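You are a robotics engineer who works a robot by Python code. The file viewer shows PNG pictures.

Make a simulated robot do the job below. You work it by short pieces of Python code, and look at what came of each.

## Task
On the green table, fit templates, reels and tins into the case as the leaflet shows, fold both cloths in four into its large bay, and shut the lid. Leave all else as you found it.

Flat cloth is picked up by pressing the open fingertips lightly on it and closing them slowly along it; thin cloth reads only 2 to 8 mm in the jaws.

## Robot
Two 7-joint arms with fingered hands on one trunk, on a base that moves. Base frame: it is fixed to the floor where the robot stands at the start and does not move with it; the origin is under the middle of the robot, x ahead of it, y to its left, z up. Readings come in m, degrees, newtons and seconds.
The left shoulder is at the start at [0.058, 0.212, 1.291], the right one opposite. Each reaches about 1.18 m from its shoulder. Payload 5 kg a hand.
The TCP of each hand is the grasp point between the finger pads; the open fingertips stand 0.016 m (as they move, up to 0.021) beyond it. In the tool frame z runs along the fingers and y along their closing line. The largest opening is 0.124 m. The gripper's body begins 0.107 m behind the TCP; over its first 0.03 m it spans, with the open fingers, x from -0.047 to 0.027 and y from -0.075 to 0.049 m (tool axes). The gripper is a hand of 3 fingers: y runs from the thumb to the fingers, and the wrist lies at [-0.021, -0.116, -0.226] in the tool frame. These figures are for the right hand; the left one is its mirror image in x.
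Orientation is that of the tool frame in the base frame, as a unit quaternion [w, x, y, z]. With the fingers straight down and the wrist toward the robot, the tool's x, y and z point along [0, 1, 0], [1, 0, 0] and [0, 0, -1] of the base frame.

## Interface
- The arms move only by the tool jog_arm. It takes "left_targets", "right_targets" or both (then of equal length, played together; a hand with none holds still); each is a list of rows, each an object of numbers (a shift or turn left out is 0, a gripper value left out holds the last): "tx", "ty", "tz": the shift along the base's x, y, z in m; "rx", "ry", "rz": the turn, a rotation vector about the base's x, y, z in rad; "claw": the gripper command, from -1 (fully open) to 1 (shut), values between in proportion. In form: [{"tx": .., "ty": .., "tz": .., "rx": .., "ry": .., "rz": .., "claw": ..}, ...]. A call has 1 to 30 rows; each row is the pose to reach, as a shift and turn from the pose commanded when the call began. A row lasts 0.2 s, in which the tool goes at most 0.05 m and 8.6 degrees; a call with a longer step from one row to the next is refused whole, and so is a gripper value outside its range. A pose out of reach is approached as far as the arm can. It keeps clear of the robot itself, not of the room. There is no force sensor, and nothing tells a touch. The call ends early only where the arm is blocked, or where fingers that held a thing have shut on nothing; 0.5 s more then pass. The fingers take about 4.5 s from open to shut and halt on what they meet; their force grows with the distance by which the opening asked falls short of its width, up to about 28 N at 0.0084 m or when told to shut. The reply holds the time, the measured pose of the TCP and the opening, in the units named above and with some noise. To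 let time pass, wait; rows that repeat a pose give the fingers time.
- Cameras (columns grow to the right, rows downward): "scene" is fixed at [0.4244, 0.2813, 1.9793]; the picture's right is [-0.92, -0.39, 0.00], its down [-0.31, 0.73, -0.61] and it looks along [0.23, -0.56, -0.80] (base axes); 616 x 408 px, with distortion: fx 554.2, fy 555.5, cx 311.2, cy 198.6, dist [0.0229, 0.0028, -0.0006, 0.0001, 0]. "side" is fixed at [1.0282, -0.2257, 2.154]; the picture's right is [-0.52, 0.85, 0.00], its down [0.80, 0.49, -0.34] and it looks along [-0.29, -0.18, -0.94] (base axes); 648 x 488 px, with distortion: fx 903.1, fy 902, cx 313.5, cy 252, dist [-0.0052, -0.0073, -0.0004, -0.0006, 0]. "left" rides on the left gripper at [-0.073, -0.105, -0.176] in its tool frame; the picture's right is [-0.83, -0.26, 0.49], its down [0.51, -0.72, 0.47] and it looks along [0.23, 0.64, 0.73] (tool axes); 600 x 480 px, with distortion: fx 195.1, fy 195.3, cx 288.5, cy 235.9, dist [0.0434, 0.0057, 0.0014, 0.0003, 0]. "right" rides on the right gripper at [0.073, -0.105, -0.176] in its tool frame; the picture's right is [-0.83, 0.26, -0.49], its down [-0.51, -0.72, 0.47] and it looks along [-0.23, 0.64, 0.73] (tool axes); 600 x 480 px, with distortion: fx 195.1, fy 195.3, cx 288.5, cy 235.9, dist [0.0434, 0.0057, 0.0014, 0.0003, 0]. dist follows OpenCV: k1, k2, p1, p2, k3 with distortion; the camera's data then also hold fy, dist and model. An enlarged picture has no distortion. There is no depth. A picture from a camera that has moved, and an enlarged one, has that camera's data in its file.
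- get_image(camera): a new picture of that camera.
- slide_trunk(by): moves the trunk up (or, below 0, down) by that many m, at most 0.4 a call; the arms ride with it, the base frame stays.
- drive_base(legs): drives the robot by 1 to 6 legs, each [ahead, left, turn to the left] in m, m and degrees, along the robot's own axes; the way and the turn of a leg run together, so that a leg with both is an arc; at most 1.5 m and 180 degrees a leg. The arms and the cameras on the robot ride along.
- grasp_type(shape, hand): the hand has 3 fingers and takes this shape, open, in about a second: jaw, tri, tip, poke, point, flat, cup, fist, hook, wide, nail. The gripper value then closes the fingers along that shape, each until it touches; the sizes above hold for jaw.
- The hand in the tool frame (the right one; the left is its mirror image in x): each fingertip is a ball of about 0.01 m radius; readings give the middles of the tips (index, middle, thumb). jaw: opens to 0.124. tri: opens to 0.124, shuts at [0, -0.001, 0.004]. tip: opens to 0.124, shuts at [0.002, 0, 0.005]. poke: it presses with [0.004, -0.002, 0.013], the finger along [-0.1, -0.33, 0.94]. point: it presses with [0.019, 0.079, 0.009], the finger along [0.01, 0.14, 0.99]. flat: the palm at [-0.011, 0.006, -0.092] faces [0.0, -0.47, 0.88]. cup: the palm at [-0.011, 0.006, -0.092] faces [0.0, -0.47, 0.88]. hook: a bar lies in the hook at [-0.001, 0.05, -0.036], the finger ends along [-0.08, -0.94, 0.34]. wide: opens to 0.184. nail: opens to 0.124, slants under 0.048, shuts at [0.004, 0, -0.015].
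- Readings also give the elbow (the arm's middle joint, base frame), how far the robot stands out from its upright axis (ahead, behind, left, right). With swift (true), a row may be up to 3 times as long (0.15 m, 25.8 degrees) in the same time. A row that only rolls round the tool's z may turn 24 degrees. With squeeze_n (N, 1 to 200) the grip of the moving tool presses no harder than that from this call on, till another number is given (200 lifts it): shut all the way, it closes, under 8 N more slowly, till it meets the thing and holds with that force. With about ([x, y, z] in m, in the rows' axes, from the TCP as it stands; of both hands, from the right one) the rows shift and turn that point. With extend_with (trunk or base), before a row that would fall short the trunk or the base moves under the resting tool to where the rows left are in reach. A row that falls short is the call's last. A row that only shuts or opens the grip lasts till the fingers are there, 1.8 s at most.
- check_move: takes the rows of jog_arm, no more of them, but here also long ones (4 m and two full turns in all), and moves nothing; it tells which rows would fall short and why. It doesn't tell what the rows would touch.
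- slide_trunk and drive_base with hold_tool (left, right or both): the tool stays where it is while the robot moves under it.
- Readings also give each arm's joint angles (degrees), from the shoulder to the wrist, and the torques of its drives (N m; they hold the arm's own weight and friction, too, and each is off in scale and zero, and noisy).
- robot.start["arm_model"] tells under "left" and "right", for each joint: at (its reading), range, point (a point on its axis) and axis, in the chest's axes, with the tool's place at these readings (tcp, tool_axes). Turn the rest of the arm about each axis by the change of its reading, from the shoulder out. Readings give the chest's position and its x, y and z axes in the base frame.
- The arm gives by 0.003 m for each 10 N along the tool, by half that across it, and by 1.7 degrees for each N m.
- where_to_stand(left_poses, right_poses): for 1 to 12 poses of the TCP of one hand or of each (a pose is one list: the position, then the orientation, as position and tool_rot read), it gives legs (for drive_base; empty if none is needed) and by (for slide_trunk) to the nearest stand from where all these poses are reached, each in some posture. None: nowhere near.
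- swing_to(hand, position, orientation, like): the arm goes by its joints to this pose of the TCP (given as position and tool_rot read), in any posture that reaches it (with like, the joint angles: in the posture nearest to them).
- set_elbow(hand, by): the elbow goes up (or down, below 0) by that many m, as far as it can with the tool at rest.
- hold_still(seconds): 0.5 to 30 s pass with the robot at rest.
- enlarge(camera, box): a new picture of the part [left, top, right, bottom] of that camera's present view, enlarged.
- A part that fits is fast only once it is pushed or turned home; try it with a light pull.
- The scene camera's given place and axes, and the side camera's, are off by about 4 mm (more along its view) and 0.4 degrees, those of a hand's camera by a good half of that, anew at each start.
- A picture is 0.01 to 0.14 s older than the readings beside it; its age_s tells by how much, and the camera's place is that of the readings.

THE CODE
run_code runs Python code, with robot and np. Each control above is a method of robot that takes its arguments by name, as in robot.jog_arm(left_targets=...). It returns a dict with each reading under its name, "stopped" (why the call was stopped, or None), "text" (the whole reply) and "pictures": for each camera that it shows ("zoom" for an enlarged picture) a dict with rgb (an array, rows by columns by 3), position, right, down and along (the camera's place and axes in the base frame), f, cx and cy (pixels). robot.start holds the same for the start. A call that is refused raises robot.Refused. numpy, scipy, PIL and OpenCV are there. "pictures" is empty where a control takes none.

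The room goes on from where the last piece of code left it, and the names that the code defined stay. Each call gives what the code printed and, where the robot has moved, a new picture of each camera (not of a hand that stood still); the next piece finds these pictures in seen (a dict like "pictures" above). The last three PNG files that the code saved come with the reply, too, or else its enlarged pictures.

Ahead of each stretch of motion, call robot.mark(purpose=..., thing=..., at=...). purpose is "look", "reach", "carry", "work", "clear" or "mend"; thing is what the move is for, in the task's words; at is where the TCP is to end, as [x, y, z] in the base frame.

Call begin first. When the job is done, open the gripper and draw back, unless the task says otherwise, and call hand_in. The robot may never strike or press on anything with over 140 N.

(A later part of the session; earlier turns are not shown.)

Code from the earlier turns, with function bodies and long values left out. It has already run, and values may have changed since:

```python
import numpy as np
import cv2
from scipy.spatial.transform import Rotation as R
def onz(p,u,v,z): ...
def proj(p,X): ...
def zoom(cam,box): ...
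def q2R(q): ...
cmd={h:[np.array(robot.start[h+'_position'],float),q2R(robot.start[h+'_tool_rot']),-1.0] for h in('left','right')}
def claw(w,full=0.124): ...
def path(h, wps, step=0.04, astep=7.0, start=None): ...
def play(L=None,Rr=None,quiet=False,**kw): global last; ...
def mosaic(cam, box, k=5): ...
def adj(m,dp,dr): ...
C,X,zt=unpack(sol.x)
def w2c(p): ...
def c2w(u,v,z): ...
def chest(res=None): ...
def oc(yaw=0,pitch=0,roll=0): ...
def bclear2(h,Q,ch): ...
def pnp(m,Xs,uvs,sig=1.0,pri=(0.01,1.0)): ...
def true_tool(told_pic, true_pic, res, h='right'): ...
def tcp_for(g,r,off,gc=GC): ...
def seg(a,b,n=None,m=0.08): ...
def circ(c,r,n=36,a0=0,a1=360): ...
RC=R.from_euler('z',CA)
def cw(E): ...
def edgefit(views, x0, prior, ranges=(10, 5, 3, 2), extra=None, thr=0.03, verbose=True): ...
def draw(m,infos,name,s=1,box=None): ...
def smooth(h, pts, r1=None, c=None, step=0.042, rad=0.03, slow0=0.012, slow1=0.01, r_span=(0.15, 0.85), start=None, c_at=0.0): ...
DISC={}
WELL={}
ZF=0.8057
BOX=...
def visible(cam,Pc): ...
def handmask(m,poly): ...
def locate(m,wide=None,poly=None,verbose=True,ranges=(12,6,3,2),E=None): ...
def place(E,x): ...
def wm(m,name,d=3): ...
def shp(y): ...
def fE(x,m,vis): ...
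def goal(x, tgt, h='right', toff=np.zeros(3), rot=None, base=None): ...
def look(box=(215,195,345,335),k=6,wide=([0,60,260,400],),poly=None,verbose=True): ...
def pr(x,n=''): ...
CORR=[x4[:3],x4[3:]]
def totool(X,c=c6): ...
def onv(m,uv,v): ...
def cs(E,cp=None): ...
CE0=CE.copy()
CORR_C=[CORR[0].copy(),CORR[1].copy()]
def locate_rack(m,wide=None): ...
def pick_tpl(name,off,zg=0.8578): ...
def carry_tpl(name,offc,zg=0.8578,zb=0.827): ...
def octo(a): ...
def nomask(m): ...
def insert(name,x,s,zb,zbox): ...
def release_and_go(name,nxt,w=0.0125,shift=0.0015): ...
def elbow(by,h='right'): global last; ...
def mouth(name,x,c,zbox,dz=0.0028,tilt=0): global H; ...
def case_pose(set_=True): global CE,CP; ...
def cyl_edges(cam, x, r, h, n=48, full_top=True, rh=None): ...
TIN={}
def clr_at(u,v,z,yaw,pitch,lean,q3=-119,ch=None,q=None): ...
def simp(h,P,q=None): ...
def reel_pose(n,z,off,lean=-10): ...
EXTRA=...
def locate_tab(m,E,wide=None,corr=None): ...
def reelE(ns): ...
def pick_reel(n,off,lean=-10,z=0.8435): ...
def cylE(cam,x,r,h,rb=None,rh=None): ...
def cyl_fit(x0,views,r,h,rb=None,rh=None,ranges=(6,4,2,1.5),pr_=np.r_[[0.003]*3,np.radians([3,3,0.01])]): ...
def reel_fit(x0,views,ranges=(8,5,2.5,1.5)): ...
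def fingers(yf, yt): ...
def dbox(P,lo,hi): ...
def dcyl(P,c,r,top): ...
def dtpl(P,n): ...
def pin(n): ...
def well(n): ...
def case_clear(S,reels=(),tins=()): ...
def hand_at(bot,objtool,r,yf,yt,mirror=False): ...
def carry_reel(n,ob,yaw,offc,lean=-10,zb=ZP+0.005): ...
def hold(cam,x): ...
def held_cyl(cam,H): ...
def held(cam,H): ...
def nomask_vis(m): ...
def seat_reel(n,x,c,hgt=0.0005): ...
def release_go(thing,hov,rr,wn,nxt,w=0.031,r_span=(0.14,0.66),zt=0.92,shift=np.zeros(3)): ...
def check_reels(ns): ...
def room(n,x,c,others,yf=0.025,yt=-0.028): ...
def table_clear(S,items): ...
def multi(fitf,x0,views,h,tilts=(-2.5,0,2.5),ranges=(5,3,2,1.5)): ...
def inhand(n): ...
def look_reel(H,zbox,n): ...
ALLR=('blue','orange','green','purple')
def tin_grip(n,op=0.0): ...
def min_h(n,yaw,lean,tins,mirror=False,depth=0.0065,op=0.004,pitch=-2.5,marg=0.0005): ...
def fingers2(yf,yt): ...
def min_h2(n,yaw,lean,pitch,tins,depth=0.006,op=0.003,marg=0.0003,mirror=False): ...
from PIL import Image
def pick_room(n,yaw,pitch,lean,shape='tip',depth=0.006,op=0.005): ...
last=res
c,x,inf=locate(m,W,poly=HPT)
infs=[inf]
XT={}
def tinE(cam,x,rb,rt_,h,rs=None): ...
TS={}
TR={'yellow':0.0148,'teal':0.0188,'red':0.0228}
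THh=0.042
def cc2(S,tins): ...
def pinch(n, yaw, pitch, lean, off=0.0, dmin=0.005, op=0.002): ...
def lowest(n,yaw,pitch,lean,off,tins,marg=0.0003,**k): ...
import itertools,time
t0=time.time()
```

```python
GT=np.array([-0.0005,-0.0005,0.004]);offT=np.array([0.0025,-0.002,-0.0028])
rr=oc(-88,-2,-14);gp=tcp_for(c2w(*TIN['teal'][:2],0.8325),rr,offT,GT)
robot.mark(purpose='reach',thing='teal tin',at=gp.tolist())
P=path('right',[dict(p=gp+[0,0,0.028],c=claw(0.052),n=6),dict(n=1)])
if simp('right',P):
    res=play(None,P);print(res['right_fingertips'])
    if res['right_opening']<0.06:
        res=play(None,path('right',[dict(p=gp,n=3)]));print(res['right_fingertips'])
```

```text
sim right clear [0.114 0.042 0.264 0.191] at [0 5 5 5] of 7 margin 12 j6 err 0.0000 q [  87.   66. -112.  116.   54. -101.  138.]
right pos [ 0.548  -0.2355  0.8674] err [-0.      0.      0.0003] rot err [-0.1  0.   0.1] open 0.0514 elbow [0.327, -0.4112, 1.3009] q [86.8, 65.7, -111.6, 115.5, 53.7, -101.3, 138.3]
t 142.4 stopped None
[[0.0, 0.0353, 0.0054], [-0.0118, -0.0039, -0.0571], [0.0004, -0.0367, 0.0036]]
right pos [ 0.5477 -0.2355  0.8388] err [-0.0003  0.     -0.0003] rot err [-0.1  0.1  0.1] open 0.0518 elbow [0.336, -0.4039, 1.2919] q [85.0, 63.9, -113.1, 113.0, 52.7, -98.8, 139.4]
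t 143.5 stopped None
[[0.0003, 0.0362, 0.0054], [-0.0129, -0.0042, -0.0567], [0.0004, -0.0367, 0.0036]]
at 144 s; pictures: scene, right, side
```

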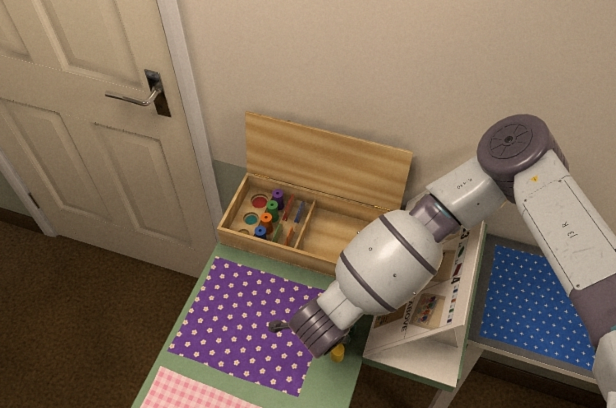

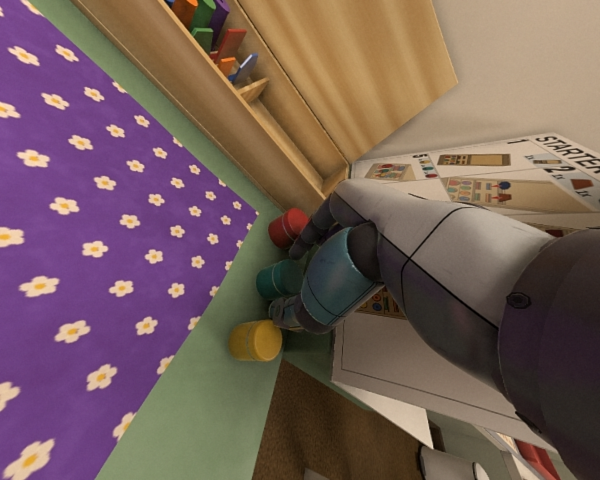

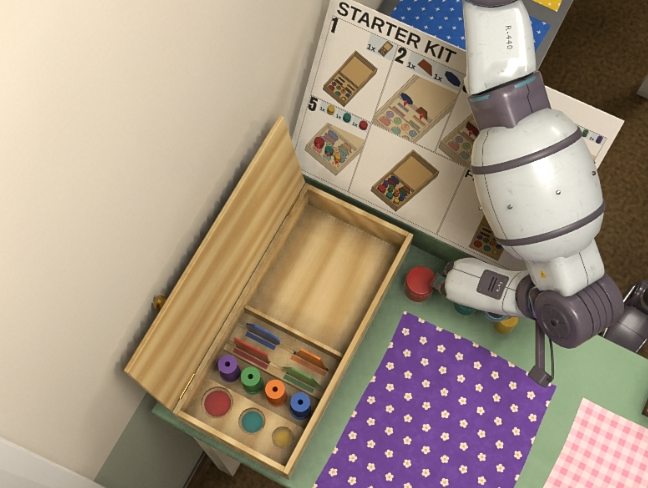

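```python
HP3=[(-0.12,0.30),(-0.10,0.44),(0.05,0.50),(0.23,0.46),(0.9,0.6),(0.9,-0.35),(0.2,-0.32),(-0.02,0.06),(-0.01,0.14),(0.06,0.14),(0.06,0.28)]
def look_tab(box=(230,195,345,345),poly=HP3,W=([0,60,260,400],[0,240,240,480])):
    m=mosaic('right',box,6);m['read']=dict(last);Ws=[zoom('right',b) for b in W]
    c,x,inf=locate(m,Ws,poly=poly,verbose=False);pt,rt=true_tool(m,c,m['read']);c['mask']=m['mask'];c['tool']=(pt,rt);c['toff']=pt-m['read']['right_position'];c['inf']=inf;c['read']=m['read'];CORR[0]=x[:3];CORR[1]=x[3:]
    print('toff',c['toff'],'rot',np.degrees(x[3:]).round(2),'edges',inf[1].sum());return c
def tips_overlay(c,name,extra=(),s=1.5,r=0.01):
    pt,rt=c['tool'];T=pt+rt.apply(np.array(c['read']['right_fingertips'])[[0,2]]);I=list(extra)
    for t in T:
        d=t-c['position'];d/=np.linalg.norm(d);a=np.cross(d,[0,0,1]);a/=np.linalg.norm(a);b=np.cross(d,a);th=np.linspace(0,2*np.pi,40)
        I.append((proj(c,t+r*(np.cos(th)[:,None]*a+np.sin(th)[:,None]*b)),np.zeros(40,bool)))
    draw(c,I,name,s=s);return w2c(T)
c=look_tab()
E=cw(place(tinE(c,np.r_[TIN['teal'][:2],0.7975,0,0,0],0.0186,0.0186,0.041),np.r_[TIN['teal'][:2],0.7975,0,0,0]))
print(tips_overlay(c,'a.png',[(proj(c,E[:,:3]),np.ones(len(E),bool))]),TIN['teal'])
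```

```text
toff [ 0.0026 -0.0021 -0.0031] rot [-0.14  0.1   0.21] edges 0
[[ 0.5347 -0.308   0.8318]
 [ 0.5323 -0.2352  0.8307]] [ 0.5331 -0.2713  0.839   0.0183]
at 144 s; pictures: a.png
```

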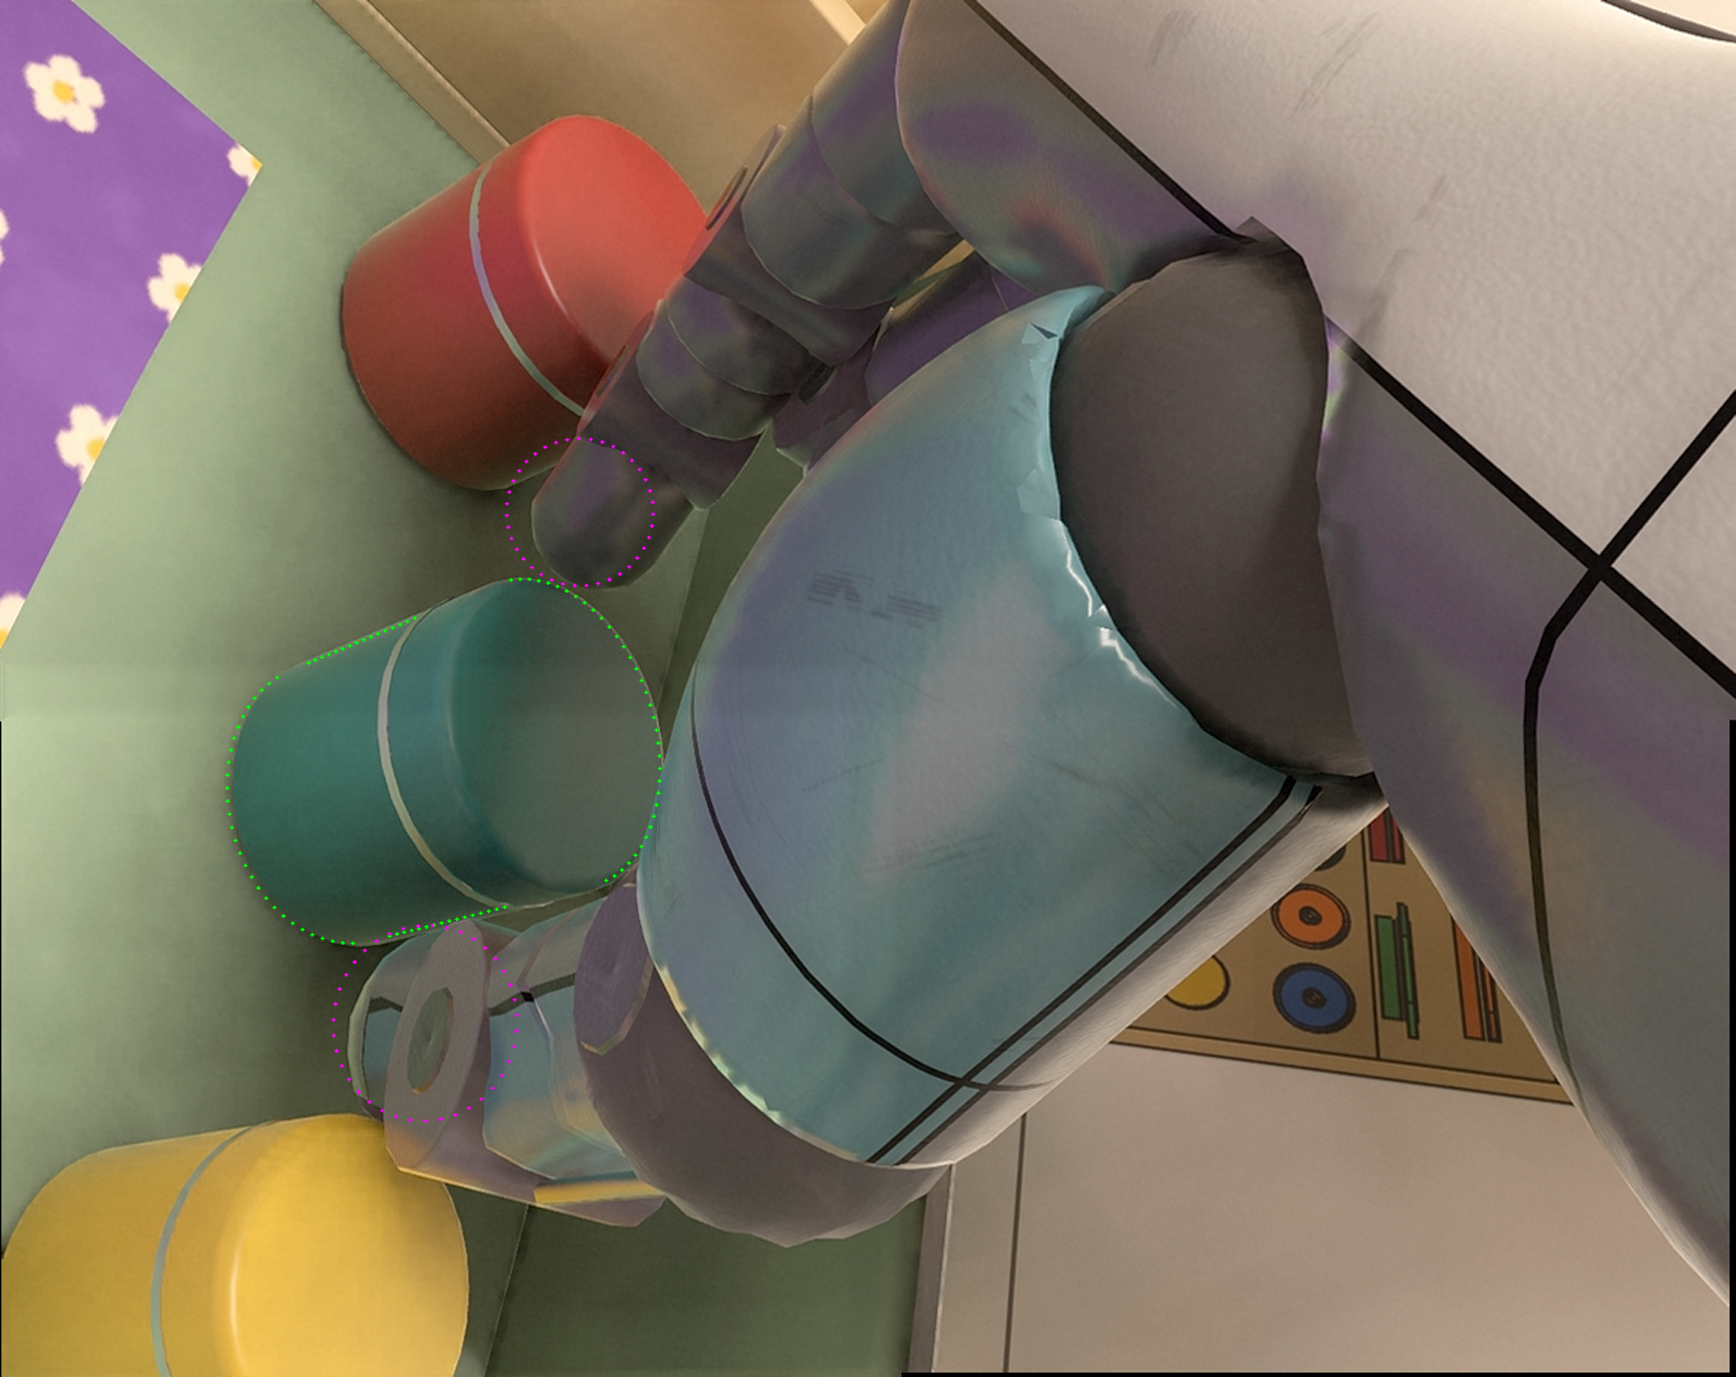

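```python
res=play(None,path('right',[dict(c=1.0)]),squeeze_n=8);print(res['right_fingertips'])
def tin_fit(n):
    rb,rt_,h,rs={'red':(0.0225,0.0227,0.041,0.0226),'teal':(0.0186,0.0186,0.041,0.0187),'yellow':(0.0145,0.0148,0.041,0.0148)}[n]
    def f(x0,views,ranges=(5,3,2,1.5),pr_=np.r_[[0.003]*3,np.radians([3,3,0.01])]):
        x=np.array(x0,float)
        for rg_ in(ranges[:2],ranges[2:]):
            vs=[]
            for m in views:
                E=tinE(m,x,rb,rt_,h,rs);E=E[visible(m,place(E,x)[:,:3])];vs.append((m,lambda x,m=m,E=E:(m,cw(place(E,x)))))
            x,sd_,info=edgefit(vs,x,pr_,rg_,thr=0.02,verbose=False)
        f.sd=sd_;return x,info
    return f
c=look_tab()
x,info=multi(tin_fit('teal'),np.r_[TIN['teal'][:2],0.7975,0,0,0],[c],0.041)
print(tips_overlay(c,'a.png',[info[0]],s=1.2));ob=totool(RC.apply(x[:3]),c);print('in tool',ob);H_t=hold(c,x)
```

```text
right pos [ 0.5478 -0.2358  0.8392] err [-0.0002 -0.0003  0.0001] rot err [-0.1  0.   0.1] open 0.0329 elbow [0.336, -0.4039, 1.2919] q [85.0, 64.0, -113.1, 113.0, 52.7, -98.8, 139.4]
t 145.3 stopped None
[[0.0023, 0.0258, 0.0044], [-0.0119, -0.0048, -0.0642], [0.0006, -0.0268, 0.0034]]
toff [ 0.0026 -0.0021 -0.003 ] rot [-0.14  0.09  0.21] edges 0
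best of starts, inliers [39] [ 0.5338 -0.273   0.7989] [-3.11 -0.38  0.  ]
[[ 0.5366 -0.2979  0.8324]
 [ 0.5331 -0.2454  0.8317]]
in tool [ 0.0085 -0.0005  0.0364]
at 145 s; pictures: scene, right, side, a.png
```

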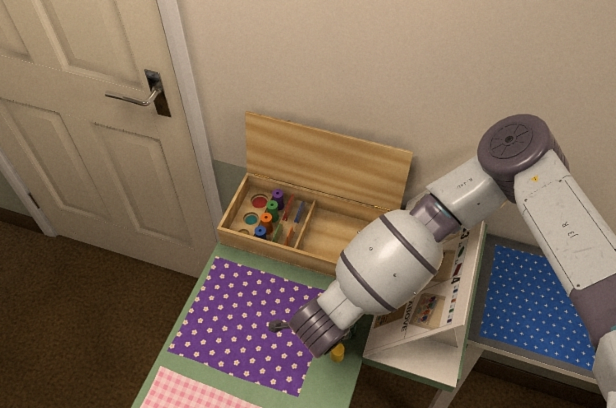

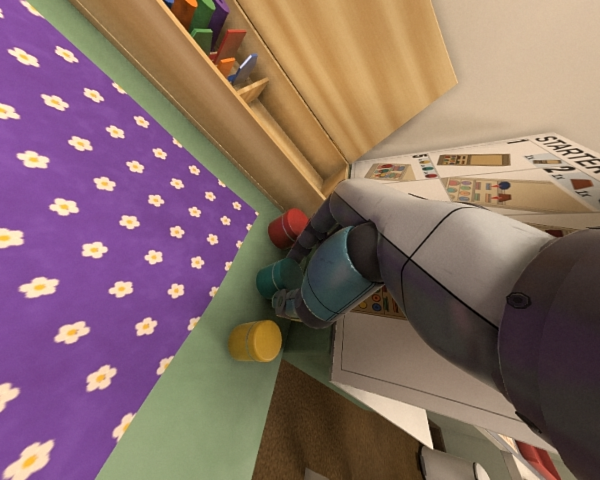

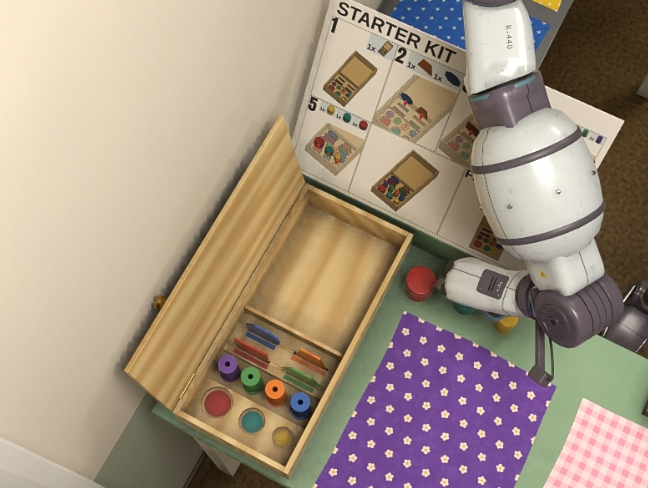

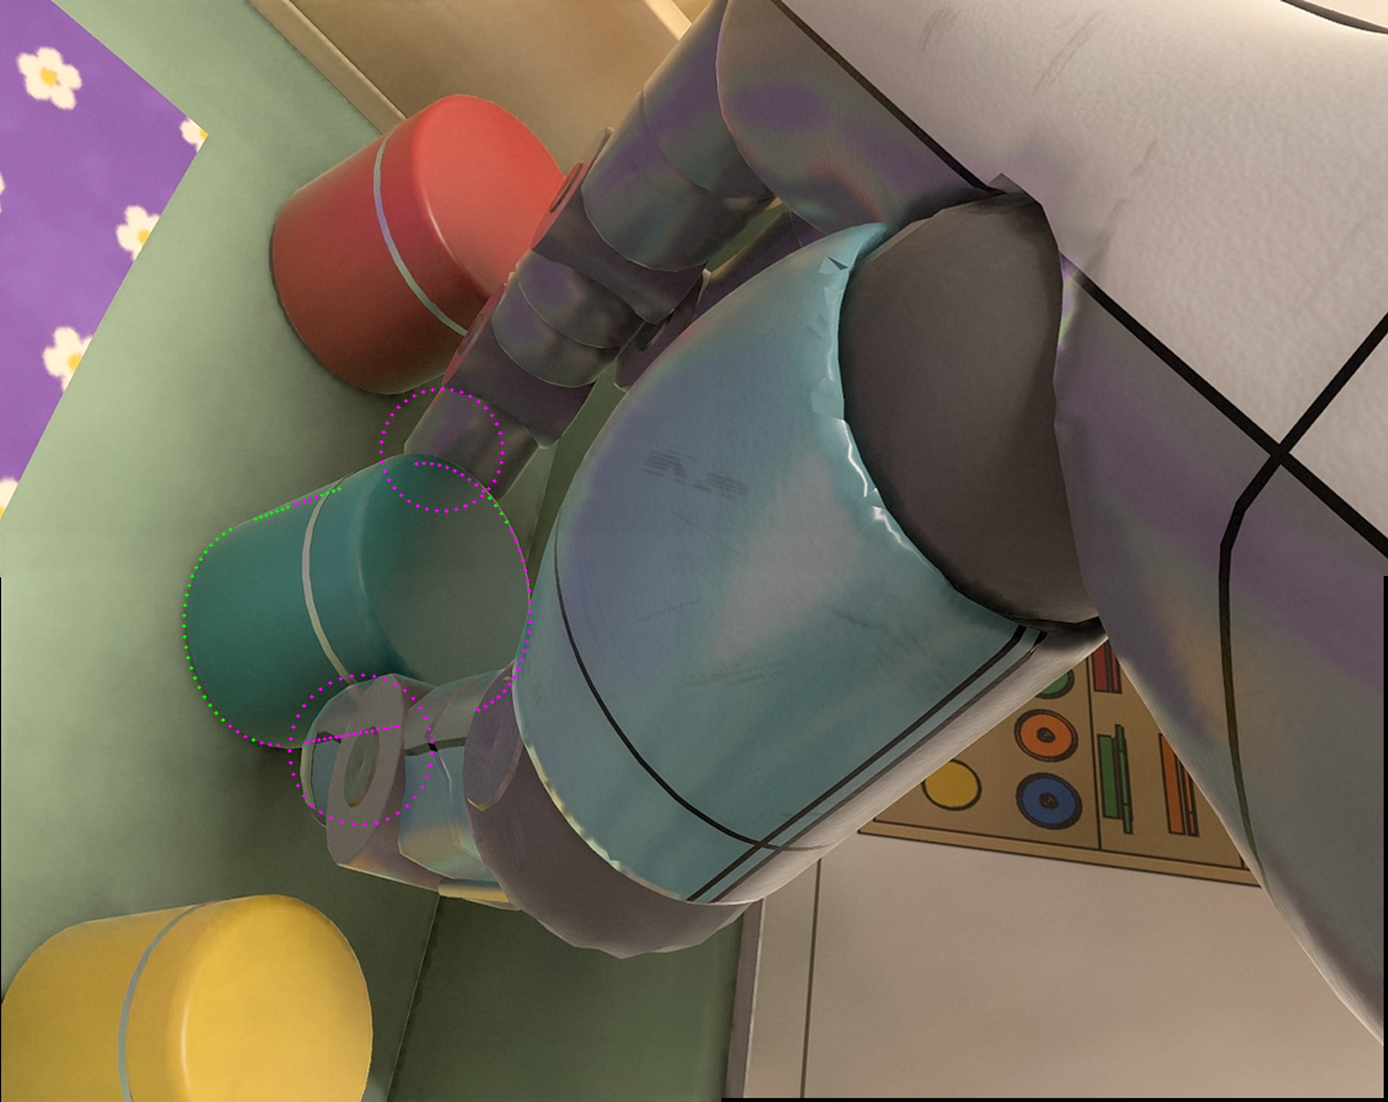

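```python
def mkpoly(c,pts,s): return ((np.array(pts,float)/s-[c['cx'],c['cy']])/c['f'])
HP4=mkpoly(c,[(292,735),(328,686),(390,666),(450,676),(508,655),(538,590),(550,520),(505,492),(470,458),(398,442),(436,375),(526,245),(716,0),(2200,0),(2200,1300),(640,968),(440,903),(322,873),(292,790)],1.2)
c['mask']=handmask(c,HP4)
x,info=multi(tin_fit('teal'),np.r_[TIN['teal'][:2],0.7975,0,0,0],[c],0.041,ranges=(8,4,2,1.5))
draw(c,[info[0]],'a.png',s=2,box=[120,330,480,660]);ob=totool(RC.apply(x[:3]),c);print('in tool',ob);H_t=hold(c,x)
```

```text
best of starts, inliers [62] [ 0.5334 -0.2732  0.7984] [-2.38  1.17  0.  ]
in tool [ 0.0082 -0.0003  0.037 ]
at 145 s; pictures: a.png
```

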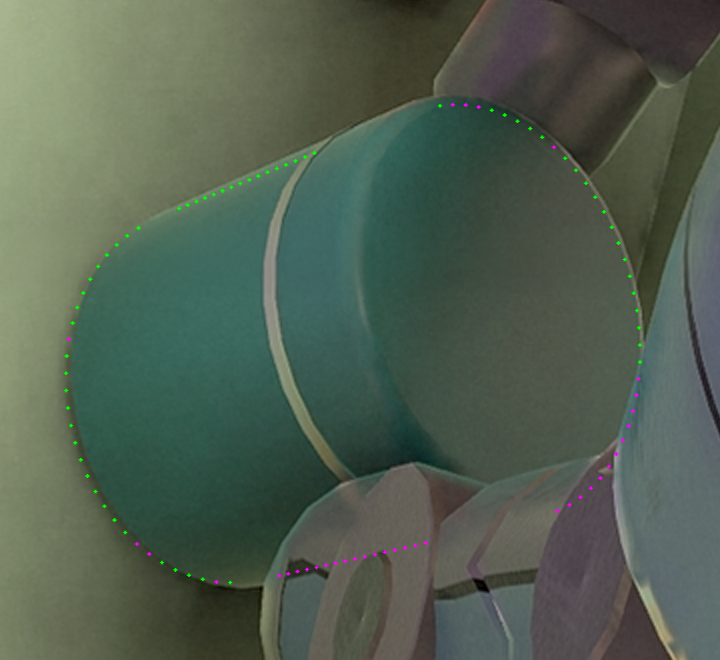

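```python
def carry_tin(n,ob,r,offc,zb,zt=0.94,r_span=(0.3,0.86),via=None):
    b=well(n).copy();b[2]=zb;tg=RC.apply(b)-r.apply(ob)-offc;p0=cmd['right'][0]
    P=smooth('right',[[p0[0],p0[1],zt]]+(via or [])+[[tg[0],tg[1],zt],tg],r1=r,slow0=0.01,step=0.045,rad=0.022,r_span=r_span)
    lo=[w2c(p+rr_.apply(ob)+offc) for p,rr_,_ in P];print(np.array(lo).round(3).tolist())
    if simp('right',P):
        robot.mark(purpose='carry',thing=n+' tin',at=tg.tolist())
        res=play(None,P);print(res['right_fingertips'],bclear2('right',np.array([res['right_joint angles']]),chest()));return True
carry_tin('teal',ob,oc(-75,-3.5,-14),np.array([0,-0.0035,-0.0037]),0.8146+0.006)
```

```text
[[0.531, -0.274, 0.811], [0.531, -0.274, 0.833], [0.531, -0.274, 0.869], [0.553, -0.288, 0.898], [0.591, -0.312, 0.898], [0.629, -0.335, 0.898], [0.668, -0.359, 0.898], [0.706, -0.383, 0.898], [0.744, -0.408, 0.898], [0.782, -0.432, 0.898], [0.821, -0.455, 0.899], [0.85, -0.474, 0.882], [0.852, -0.475, 0.852], [0.852, -0.475, 0.833], [0.852, -0.475, 0.821]]
sim right clear [0.11  0.036 0.079 0.177] at [ 3  0 14  0] of 15 margin 9 j6 err 0.0001 q [  87.   42. -108.   49.   56.  -73.   90.]
STOPPED stopped in row 15 (right hand): the held thing left the tool; the commanded pose is now the measured one
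t: 149.5
left_position: [0.6559, 0.474, 1.1099]
left_tool_rot: [0.0, 0.707, 0.707, 0.0]
left_opening: 0.1235
left_shape: jaw
left_fingertips: [[-0.0088, 0.071, 0.0037], [0.0165, 0.0727, 0.0053], [0.0005, -0.072, 0.0017]]
left_joint angles: [56.7, 63.0, -44.8, 132.4, 48.0, -86.1, 57.0]
left_joint torques: [18.36, 8.57, 14.83, 0.16, -1.18, 1.01, 0.6]
left_elbow: [0.299, 0.8491, 1.221]
right_position: [0.8818, -0.4136, 0.867]
right_tool_rot: [0.046, 0.98, 0.159, -0.114]
right_opening: 0.0199
right_shape: tip
right_fingertips: [[0.0031, 0.0143, 0.0033], [-0.0136, -0.0024, -0.0713], [-0.0011, -0.0168, 0.002]]
right_joint angles: [86.8, 42.6, -106.9, 49.3, 55.5, -73.4, 89.6]
right_joint torques: [40.78, 5.49, 9.66, -4.04, -1.2, -0.35, 0.02]
right_elbow: [0.4709, -0.288, 1.271]
right joints allow a turn about the tool's z of: [30.0, -100.0]
trunk travel left (down, up): [-0.55, 0.013]
robot x, y, heading: [0.089, 0.2242, -0.2]
stands out: [0.88, 0.26, 0.72, 0.68]
chest position: [0.088, 0.2226, 1.3707]
chest axes: [[0.9847, 0.0003, -0.1743], [-0.0003, 1.0, -0.0001], [0.1743, 0.0001, 0.9847]]
stopped in row 15 (right hand): the held thing left the tool; the commanded pose is now the measured one
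right pos [ 0.8818 -0.4136  0.867 ] err [0.0012 0.0014 0.0049] rot err [ 0.5 -0.1  0.2] open 0.0199 elbow [0.4709, -0.288, 1.271] q [86.8, 42.6, -106.9, 49.3, 55.5, -73.4, 89.6]
t 149.5 stopped stopped in row 15 (right hand): the held thing left the tool; the commanded pose is now the measured one
[[0.0031, 0.0143, 0.0033], [-0.0136, -0.0024, -0.0713], [-0.0011, -0.0168, 0.002]] [[0.1282 0.0835 0.0812 0.1845]]
at 150 s; pictures: scene, right, side
```

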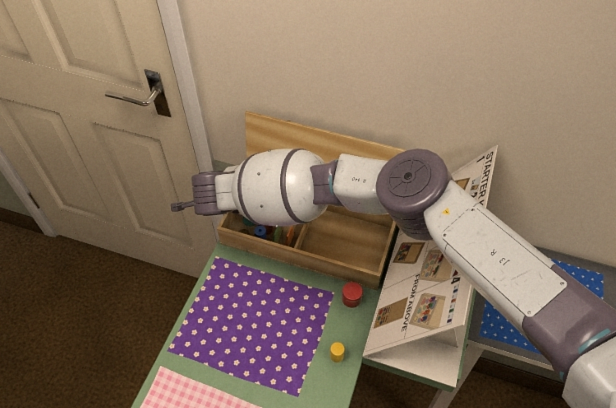

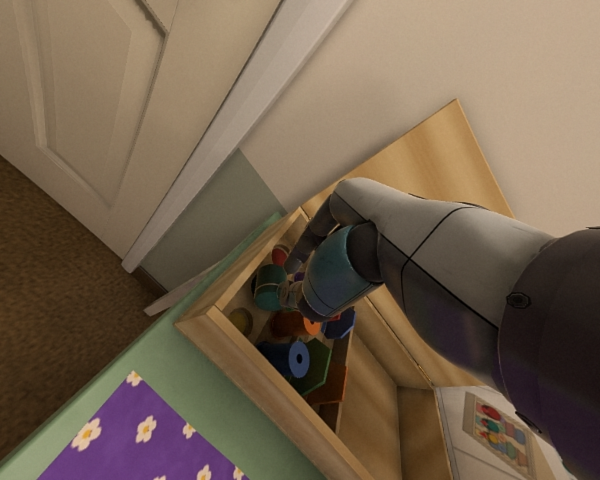

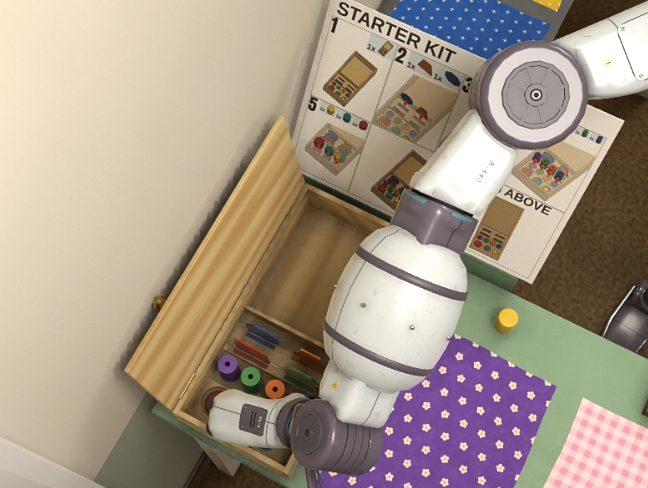

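```python
res=last
cmd['right']=[np.array(res['right_position']),q2R(res['right_tool_rot']),1.0]
CORR[0],CORR[1]=CORR_C
c=look(box=(205,200,345,360),poly=HP4,wide=([0,240,240,480],))
print(c['toff'])
E=np.vstack([circ(well(n)+[0,0,0.0089],WELL[n][3],40) for n in WELL]);E=cw(E)
print(tips_overlay(c,'a.png',[c['inf'],(proj(c,E[:,:3]),np.ones(len(E),bool))],s=1.4))
z1=zoom('right',[240,240,330,330]);Image.fromarray((255*(z1['rgb']/255.)**0.6).astype(np.uint8)).resize((1100,1100),Image.LANCZOS).save('/tmp/z1.png')
```

```text
edges 49/455 rms 0.51 px
 flowers 0 cam corr [ 0.002  -0.0015 -0.0025] [-0.27  0.07  0.24] sd [0.0007 0.0006 0.0006] [0.138 0.14  0.101]
[ 0.0024 -0.0025 -0.0018]
[[ 0.8624 -0.4842  0.8621]
 [ 0.8504 -0.4551  0.8626]]
at 156 s; pictures: a.png, z1.png
```

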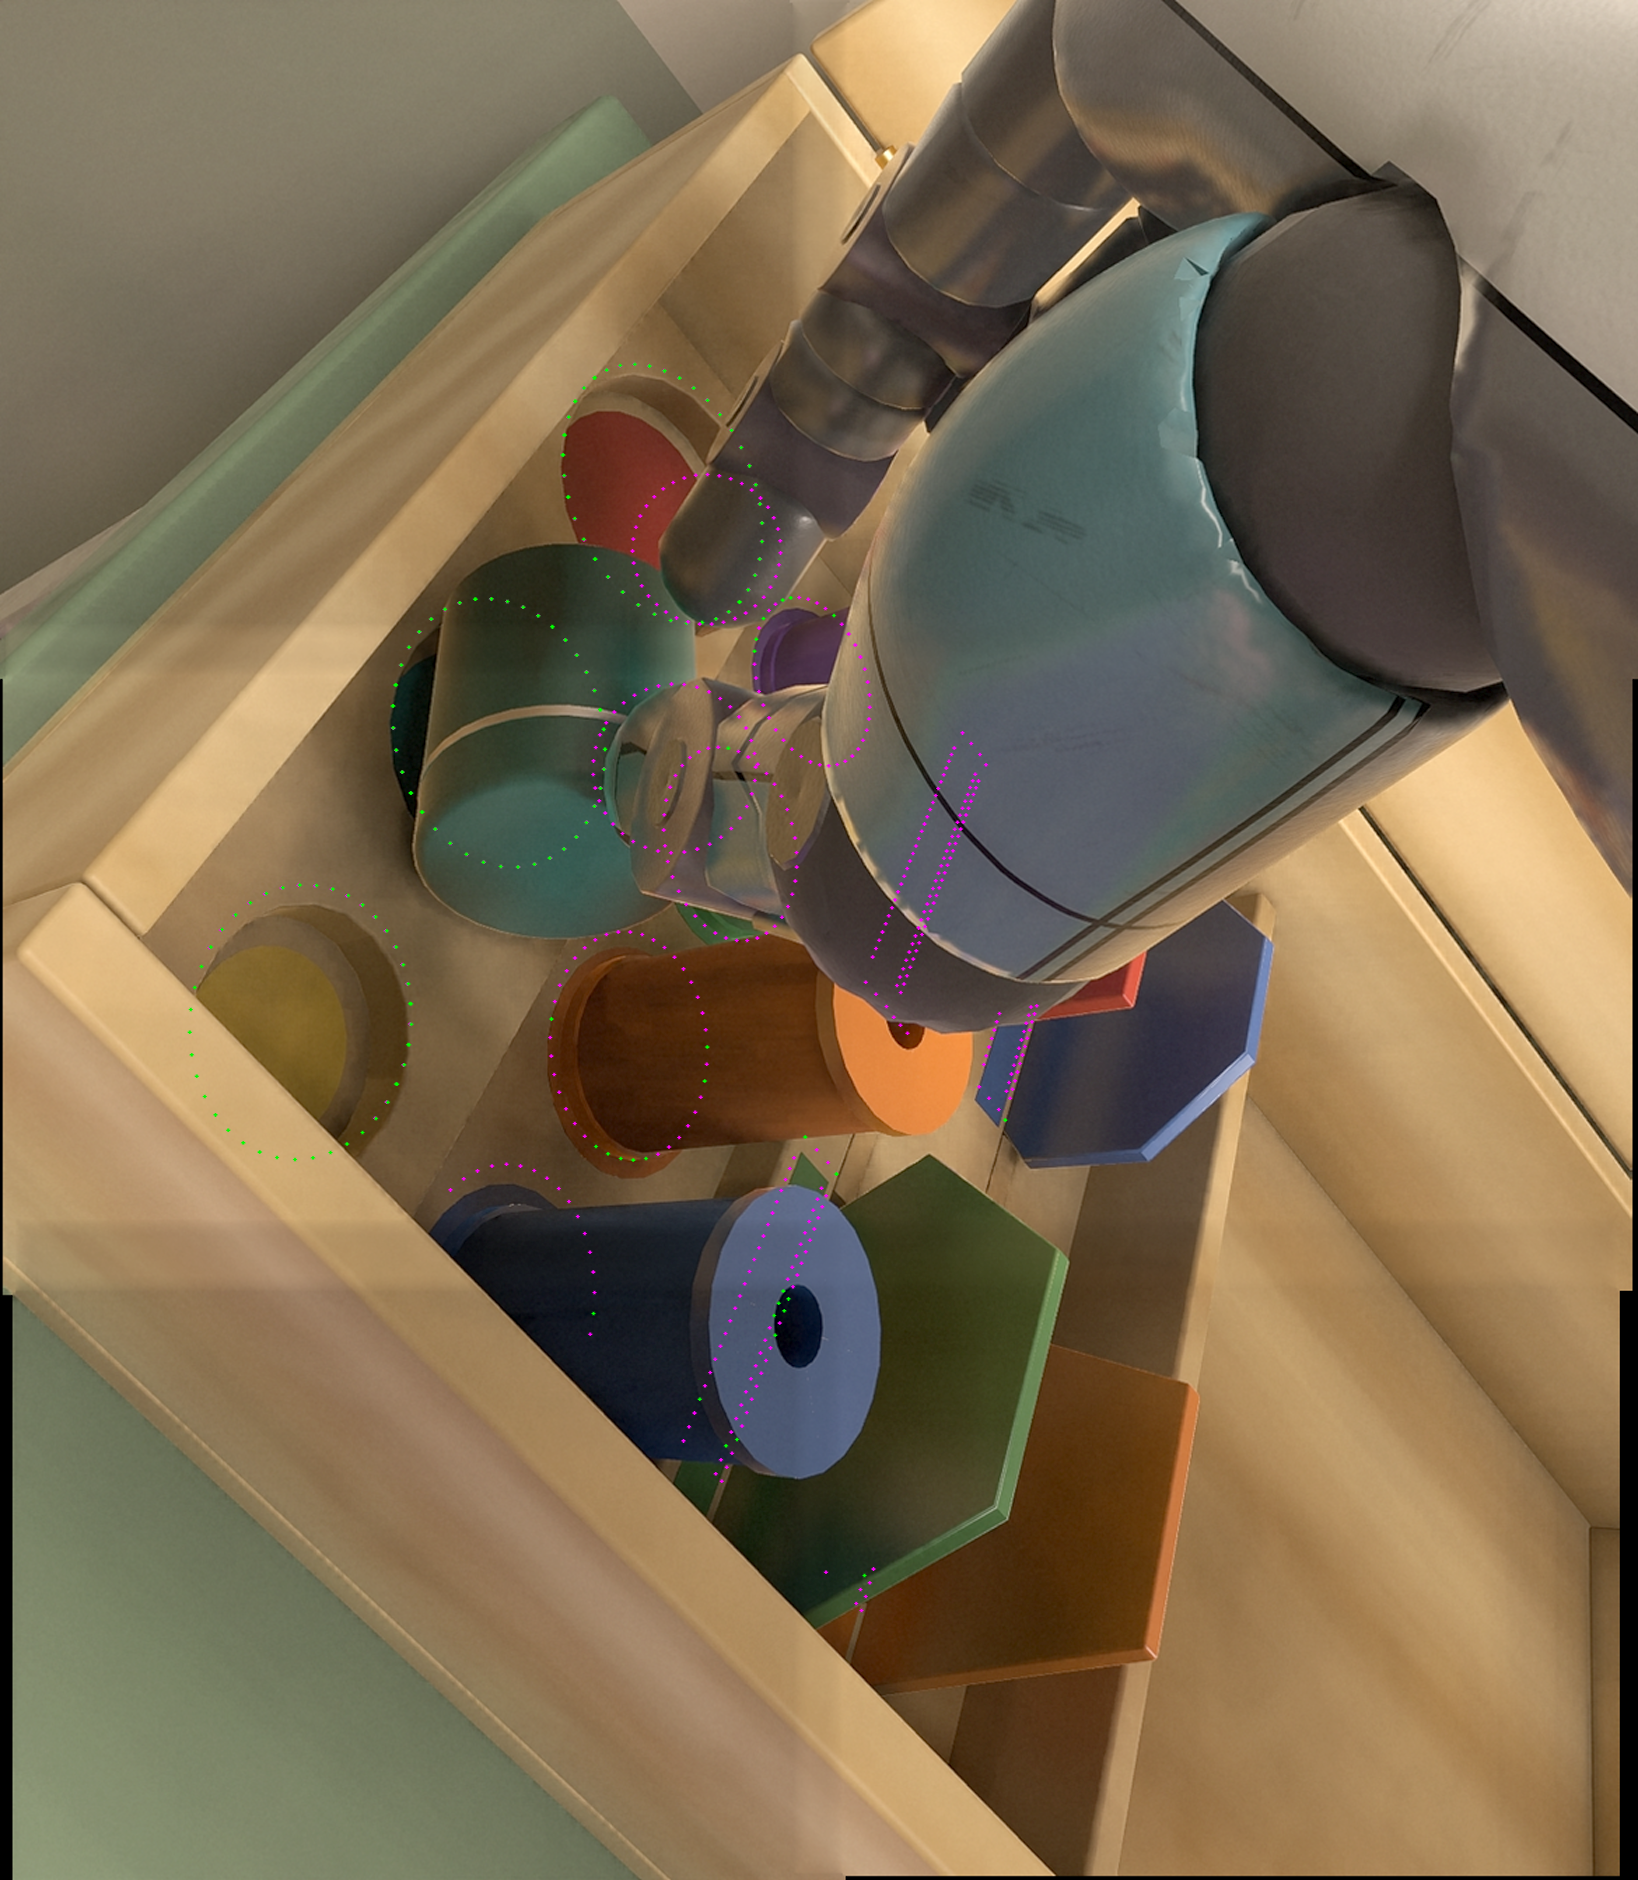

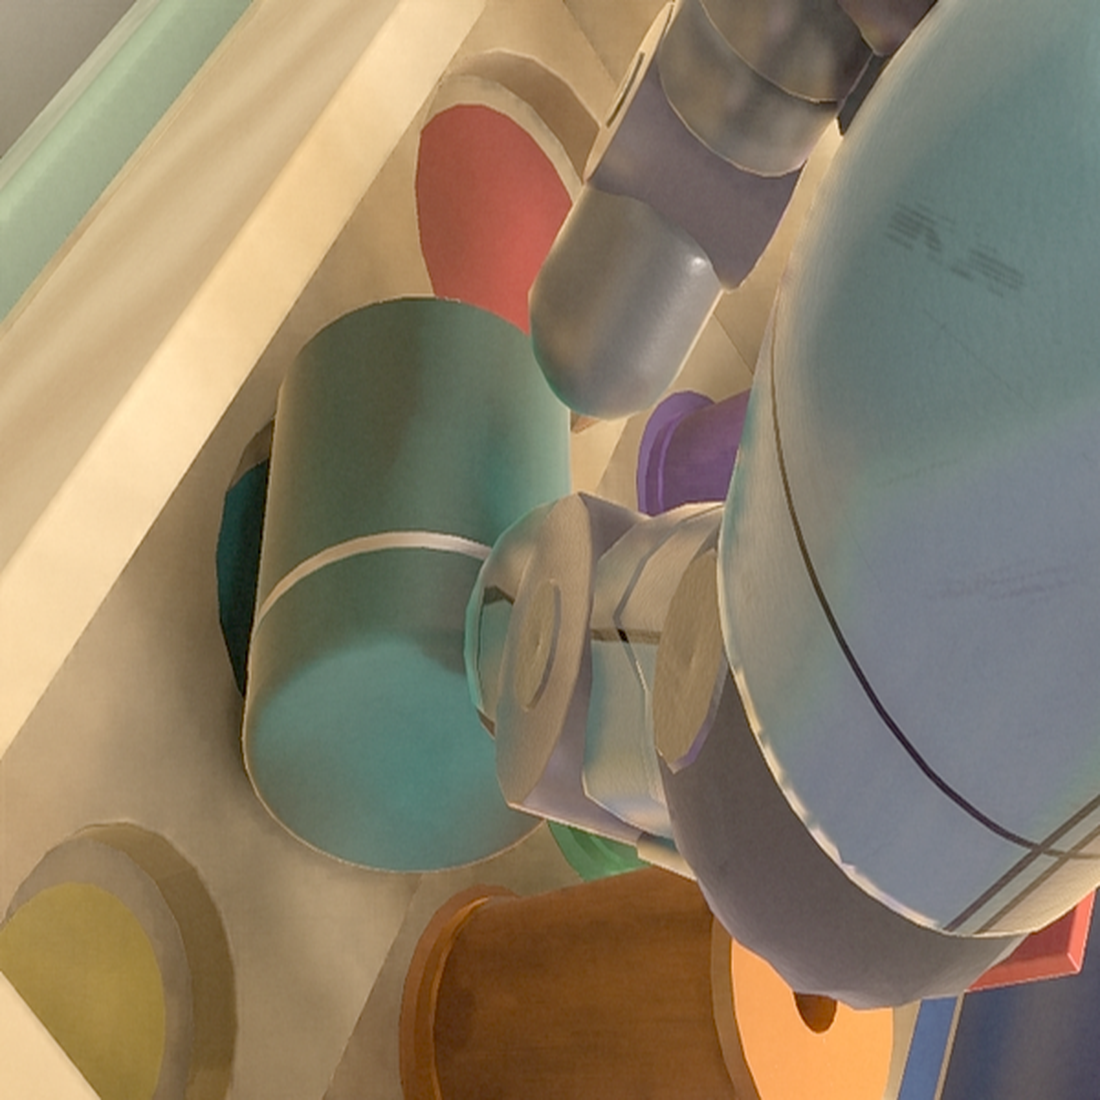

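```python
a=case_pose()
m=mosaic('right',[205,200,345,360],6);m['read']=dict(last);print(m['read']['right_opening'])
Image.fromarray(a['rgb']).save('/tmp/z2.png')
```

```text
 edges 470/644 rms 0.34 px
case shift [-0.0013  0.0002] turn 0.13
0.0199
at 160 s; pictures: z2.png
```

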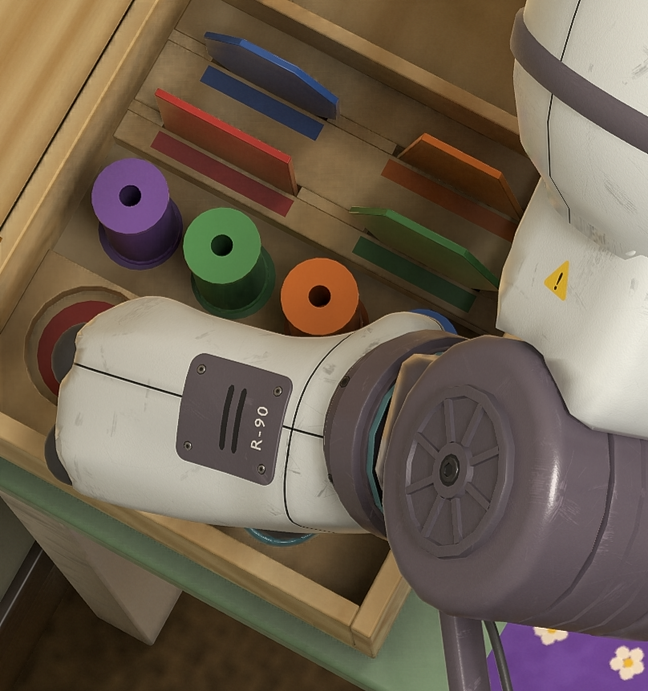

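```python
print(CE0.shape,DISC,BOX,EXTRA)
RT={'purple':(0.8017,-0.541),'green':(0.802,-0.5024),'orange':(0.8017,-0.4619),'blue':(0.801,-0.4206)}
def front_edges(skip=()):
    E=[]
    for n in WELL:
        if n in skip: continue
        E+=[circ(well(n)+[0,0,0.0089],WELL[n][3],60)]
    for n in RT: E+=[circ((*RT[n],0.860),0.0039,20),circ((*RT[n],0.860),0.014,40)]
    return np.vstack(E)
m['mask']=handmask(m,HP4)
k=np.zeros(m['mask'].shape,np.uint8);cv2.fillPoly(k,[(np.array([(440,570),(560,535),(700,560),(700,940),(540,950),(405,880)])/1.4).astype(np.int32)],1);m0=m['mask'].copy();m['mask']=m0|(k>0)
X=[c2w(*RT['blue'],0.86),c2w(*RT['orange'],0.86),RC.apply(well('yellow')+[0,0,0.0089]),RC.apply(well('red')+[0,0,0.0089])]
o,x,e=pnp(m,X,np.array([(797,1326),(907,1022),(298,1035),(660,503)])/1.4,sig=[1,2,6,6],pri=(0.005,0.5));print(x,e)
E=front_edges();E=cw(E[visible(o,E[:,:3])])
x,sd_,info=edgefit([(m,lambda x:(adj(m,x[:3],x[3:]),E))],x,np.r_[[0.004]*3,np.radians([0.4]*3)],(10,6,3,2),thr=0.02);print(x[:3],np.degrees(x[3:]),sd_)
c=adj(m,x[:3],x[3:]);c['read']=m['read'];pt,rt=true_tool(m,c,m['read']);c['tool']=(pt,rt);c['toff']=pt-m['read']['right_position'];print(c['toff']);CORR_W=[x[:3].copy(),x[3:].copy()]
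c['mask']=m0;inf0=info[0]
def lieE(cam,x,n='teal'):
    r=TR[n]-0.0001;Q=R.from_rotvec(x[3:6]);o=Q.inv().apply(w2c(cam['position'])-x[:3]);az=np.arctan2(o[1],o[0]);hw=np.arccos(min(0.99,r/np.hypot(o[0],o[1])));A,Hw=np.degrees(az),np.degrees(hw)
    top=circ((0,0,0.041),r,36,A+Hw+8,A+360-Hw-4) if o[2]>0.041 else circ((0,0,0.041),r,36,A-Hw+8,A+Hw-4)
    bot=circ((0,0,0),r,30,A-Hw+8,A+Hw-4) if o[2]>0 else circ((0,0,0),r,30,A+Hw+8,A+360-Hw-4)
    return np.vstack([top,bot]+[seg((r*np.cos(az+s*hw),r*np.sin(az+s*hw),0.004),(r*np.cos(az+s*hw),r*np.sin(az+s*hw),0.037),20,0) for s in(-1,1)])
def pose_of(y):
    ax=np.array([np.cos(y[3])*np.cos(y[4]),np.sin(y[3])*np.cos(y[4]),np.sin(y[4])]);rv=np.cross([0,0,1],ax);rv=rv/np.linalg.norm(rv)*np.arccos(ax[2])
    return np.r_[y[:3]-ax*0.0205,rv]
best=None
for az in(110,120,130,140):
  for el in(0,10):
    ctr=w2c(onz(c,555/1.4,740/1.4,0.828));y=np.r_[ctr,np.radians([az,el])]
    y,sd_,info=edgefit([(c,lambda y:(c,cw(place(lieE(c,pose_of(y)),pose_of(y)))))],y,np.r_[[0.005]*3,np.radians([10,10])],(16,10,5,3,2),thr=0.03,verbose=False)
    if best is None or info[0][1].sum()>best[0]: best=(info[0][1].sum(),y,info,sd_)
k,y,info,sd_=best;print(k,y[:3],np.degrees(y[3:]),sd_,y[:3]-well('teal'))
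draw(c,[inf0,info[0]],'a.png',s=1.3,box=[80,200,780,1100])
```

```text
(756, 6) {'blue': array([ 0.8031, -0.4213,  0.8058,  0.016 ]), 'orange': array([ 0.8031, -0.4615,  0.8058,  0.016 ]), 'green': array([ 0.8031, -0.5018,  0.8058,  0.016 ]), 'purple': array([ 0.8031, -0.542 ,  0.806 ,  0.016 ])} [((0.4955, -0.3964, 0.797), (0.9015, -0.3884, 0.8677)), ((0.8935, -0.575, 0.797), (0.9015, -0.3884, 0.8677)), ((0.7064, -0.567, 0.8), (0.7124, -0.396, 0.843)), ((0.8265, -0.567, 0.8), (0.8935, -0.396, 0.8057)), ((0.7124, -0.567, 0.8), (0.7788, -0.396, 0.8172)), ((0.4955, -0.575, 0.797), (0.5035, -0.3884, 0.8677))] [((0.7308, -0.466, 0.81), (0.734, -0.415, 0.85)), ((0.7308, -0.456, 0.81), (0.734, -0.425, 0.862)), ((0.7308, -0.55, 0.81), (0.734, -0.494, 0.845)), ((0.7308, -0.534, 0.81), (0.734, -0.51, 0.862)), ((0.762, -0.467, 0.81), (0.765, -0.413, 0.848)), ((0.762, -0.456, 0.81), (0.765, -0.424, 0.862)), ((0.762, -0.551, 0.81), (0.765, -0.495, 0.862))]
[ 0.0035 -0.0036 -0.0015 -0.0014 -0.0004  0.0065] [[ 0.055   0.2708]
 [-1.3274 -3.2991]
 [ 4.8077  2.5851]
 [ 6.6189  1.4922]]
 edges 149/395 rms 0.49 px
[ 0.0029 -0.0036 -0.0029] [-0.3248 -0.0202  0.2873] [0.0004 0.0003 0.0003 0.0012 0.0019 0.0011]
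[ 0.0037 -0.0048 -0.0021]
64 [ 0.8499 -0.4763  0.8244] [108.0736  17.6876] [0.0002 0.0003 0.0004 0.0119 0.0148] [-0.0022 -0.0011  0.0187]
at 160 s; pictures: a.png
```

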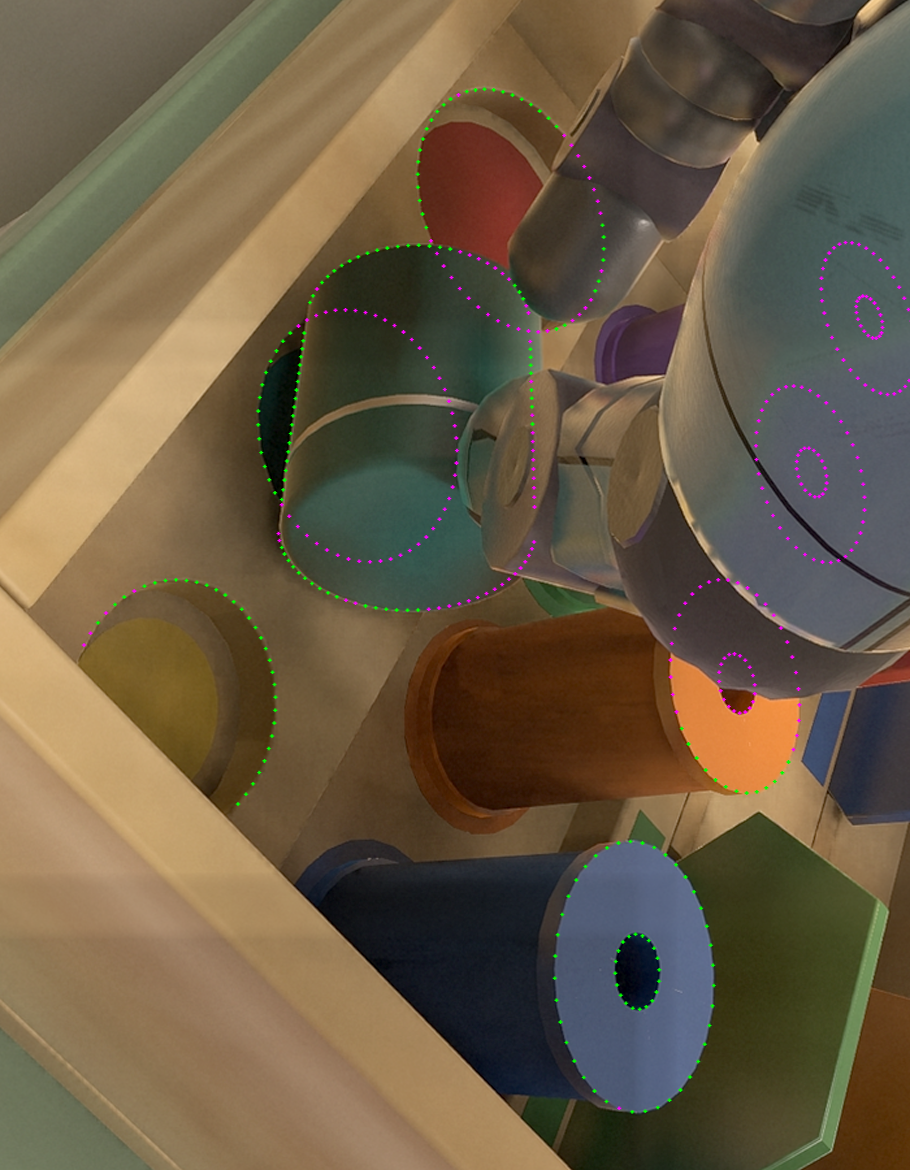

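```python
best=[]
for az in(110,120,130):
  for el in(-5,0,5):
    ctr=w2c(onz(c,560/1.4,735/1.4,0.833));y=np.r_[ctr,np.radians([az,el])]
    y,sd_,info=edgefit([(c,lambda y:(c,cw(place(lieE(c,pose_of(y)),pose_of(y)))))],y,np.r_[0.005,0.005,0.0007,np.radians([10,3])],(14,8,5,3,2),thr=0.02,verbose=False)
    best.append((info[0][1].sum(),y,info,sd_));print(best[-1][0],y[:3],np.degrees(y[3:]).round(1))
k,y,info,sd_=max(best,key=lambda t:t[0]);print(k,y[:3],np.degrees(y[3:]),sd_,y[:3]-well('teal'));YL=y.copy()
E=cw(place(circ((0,0,0.031),0.0188,60),pose_of(y)))
draw(c,[info[0],(proj(c,E[:,:3]),np.zeros(60,bool))],'a.png',s=2.5,box=[230,340,560,720])
```

```text
46 [ 0.8521 -0.4699  0.8329] [109.4  -0.9]
53 [ 0.8522 -0.47    0.8329] [113.2   2.3]
49 [ 0.8524 -0.47    0.8327] [115.3   4.2]
47 [ 0.8531 -0.4696  0.8337] [122.3  -3.1]
56 [ 0.8527 -0.4694  0.8333] [117.4   4.1]
54 [ 0.8524 -0.4701  0.8327] [118.3   6.2]
41 [ 0.8531 -0.4714  0.8322] [122.7  -2.4]
47 [ 0.8526 -0.4707  0.8323] [121.    2.7]
44 [ 0.8533 -0.4699  0.8328] [126.1   5.4]
56 [ 0.8527 -0.4694  0.8333] [117.4386   4.1153] [0.0001 0.0002 0.0003 0.0071 0.0075] [0.0006 0.0058 0.0276]
at 160 s; pictures: a.png
```

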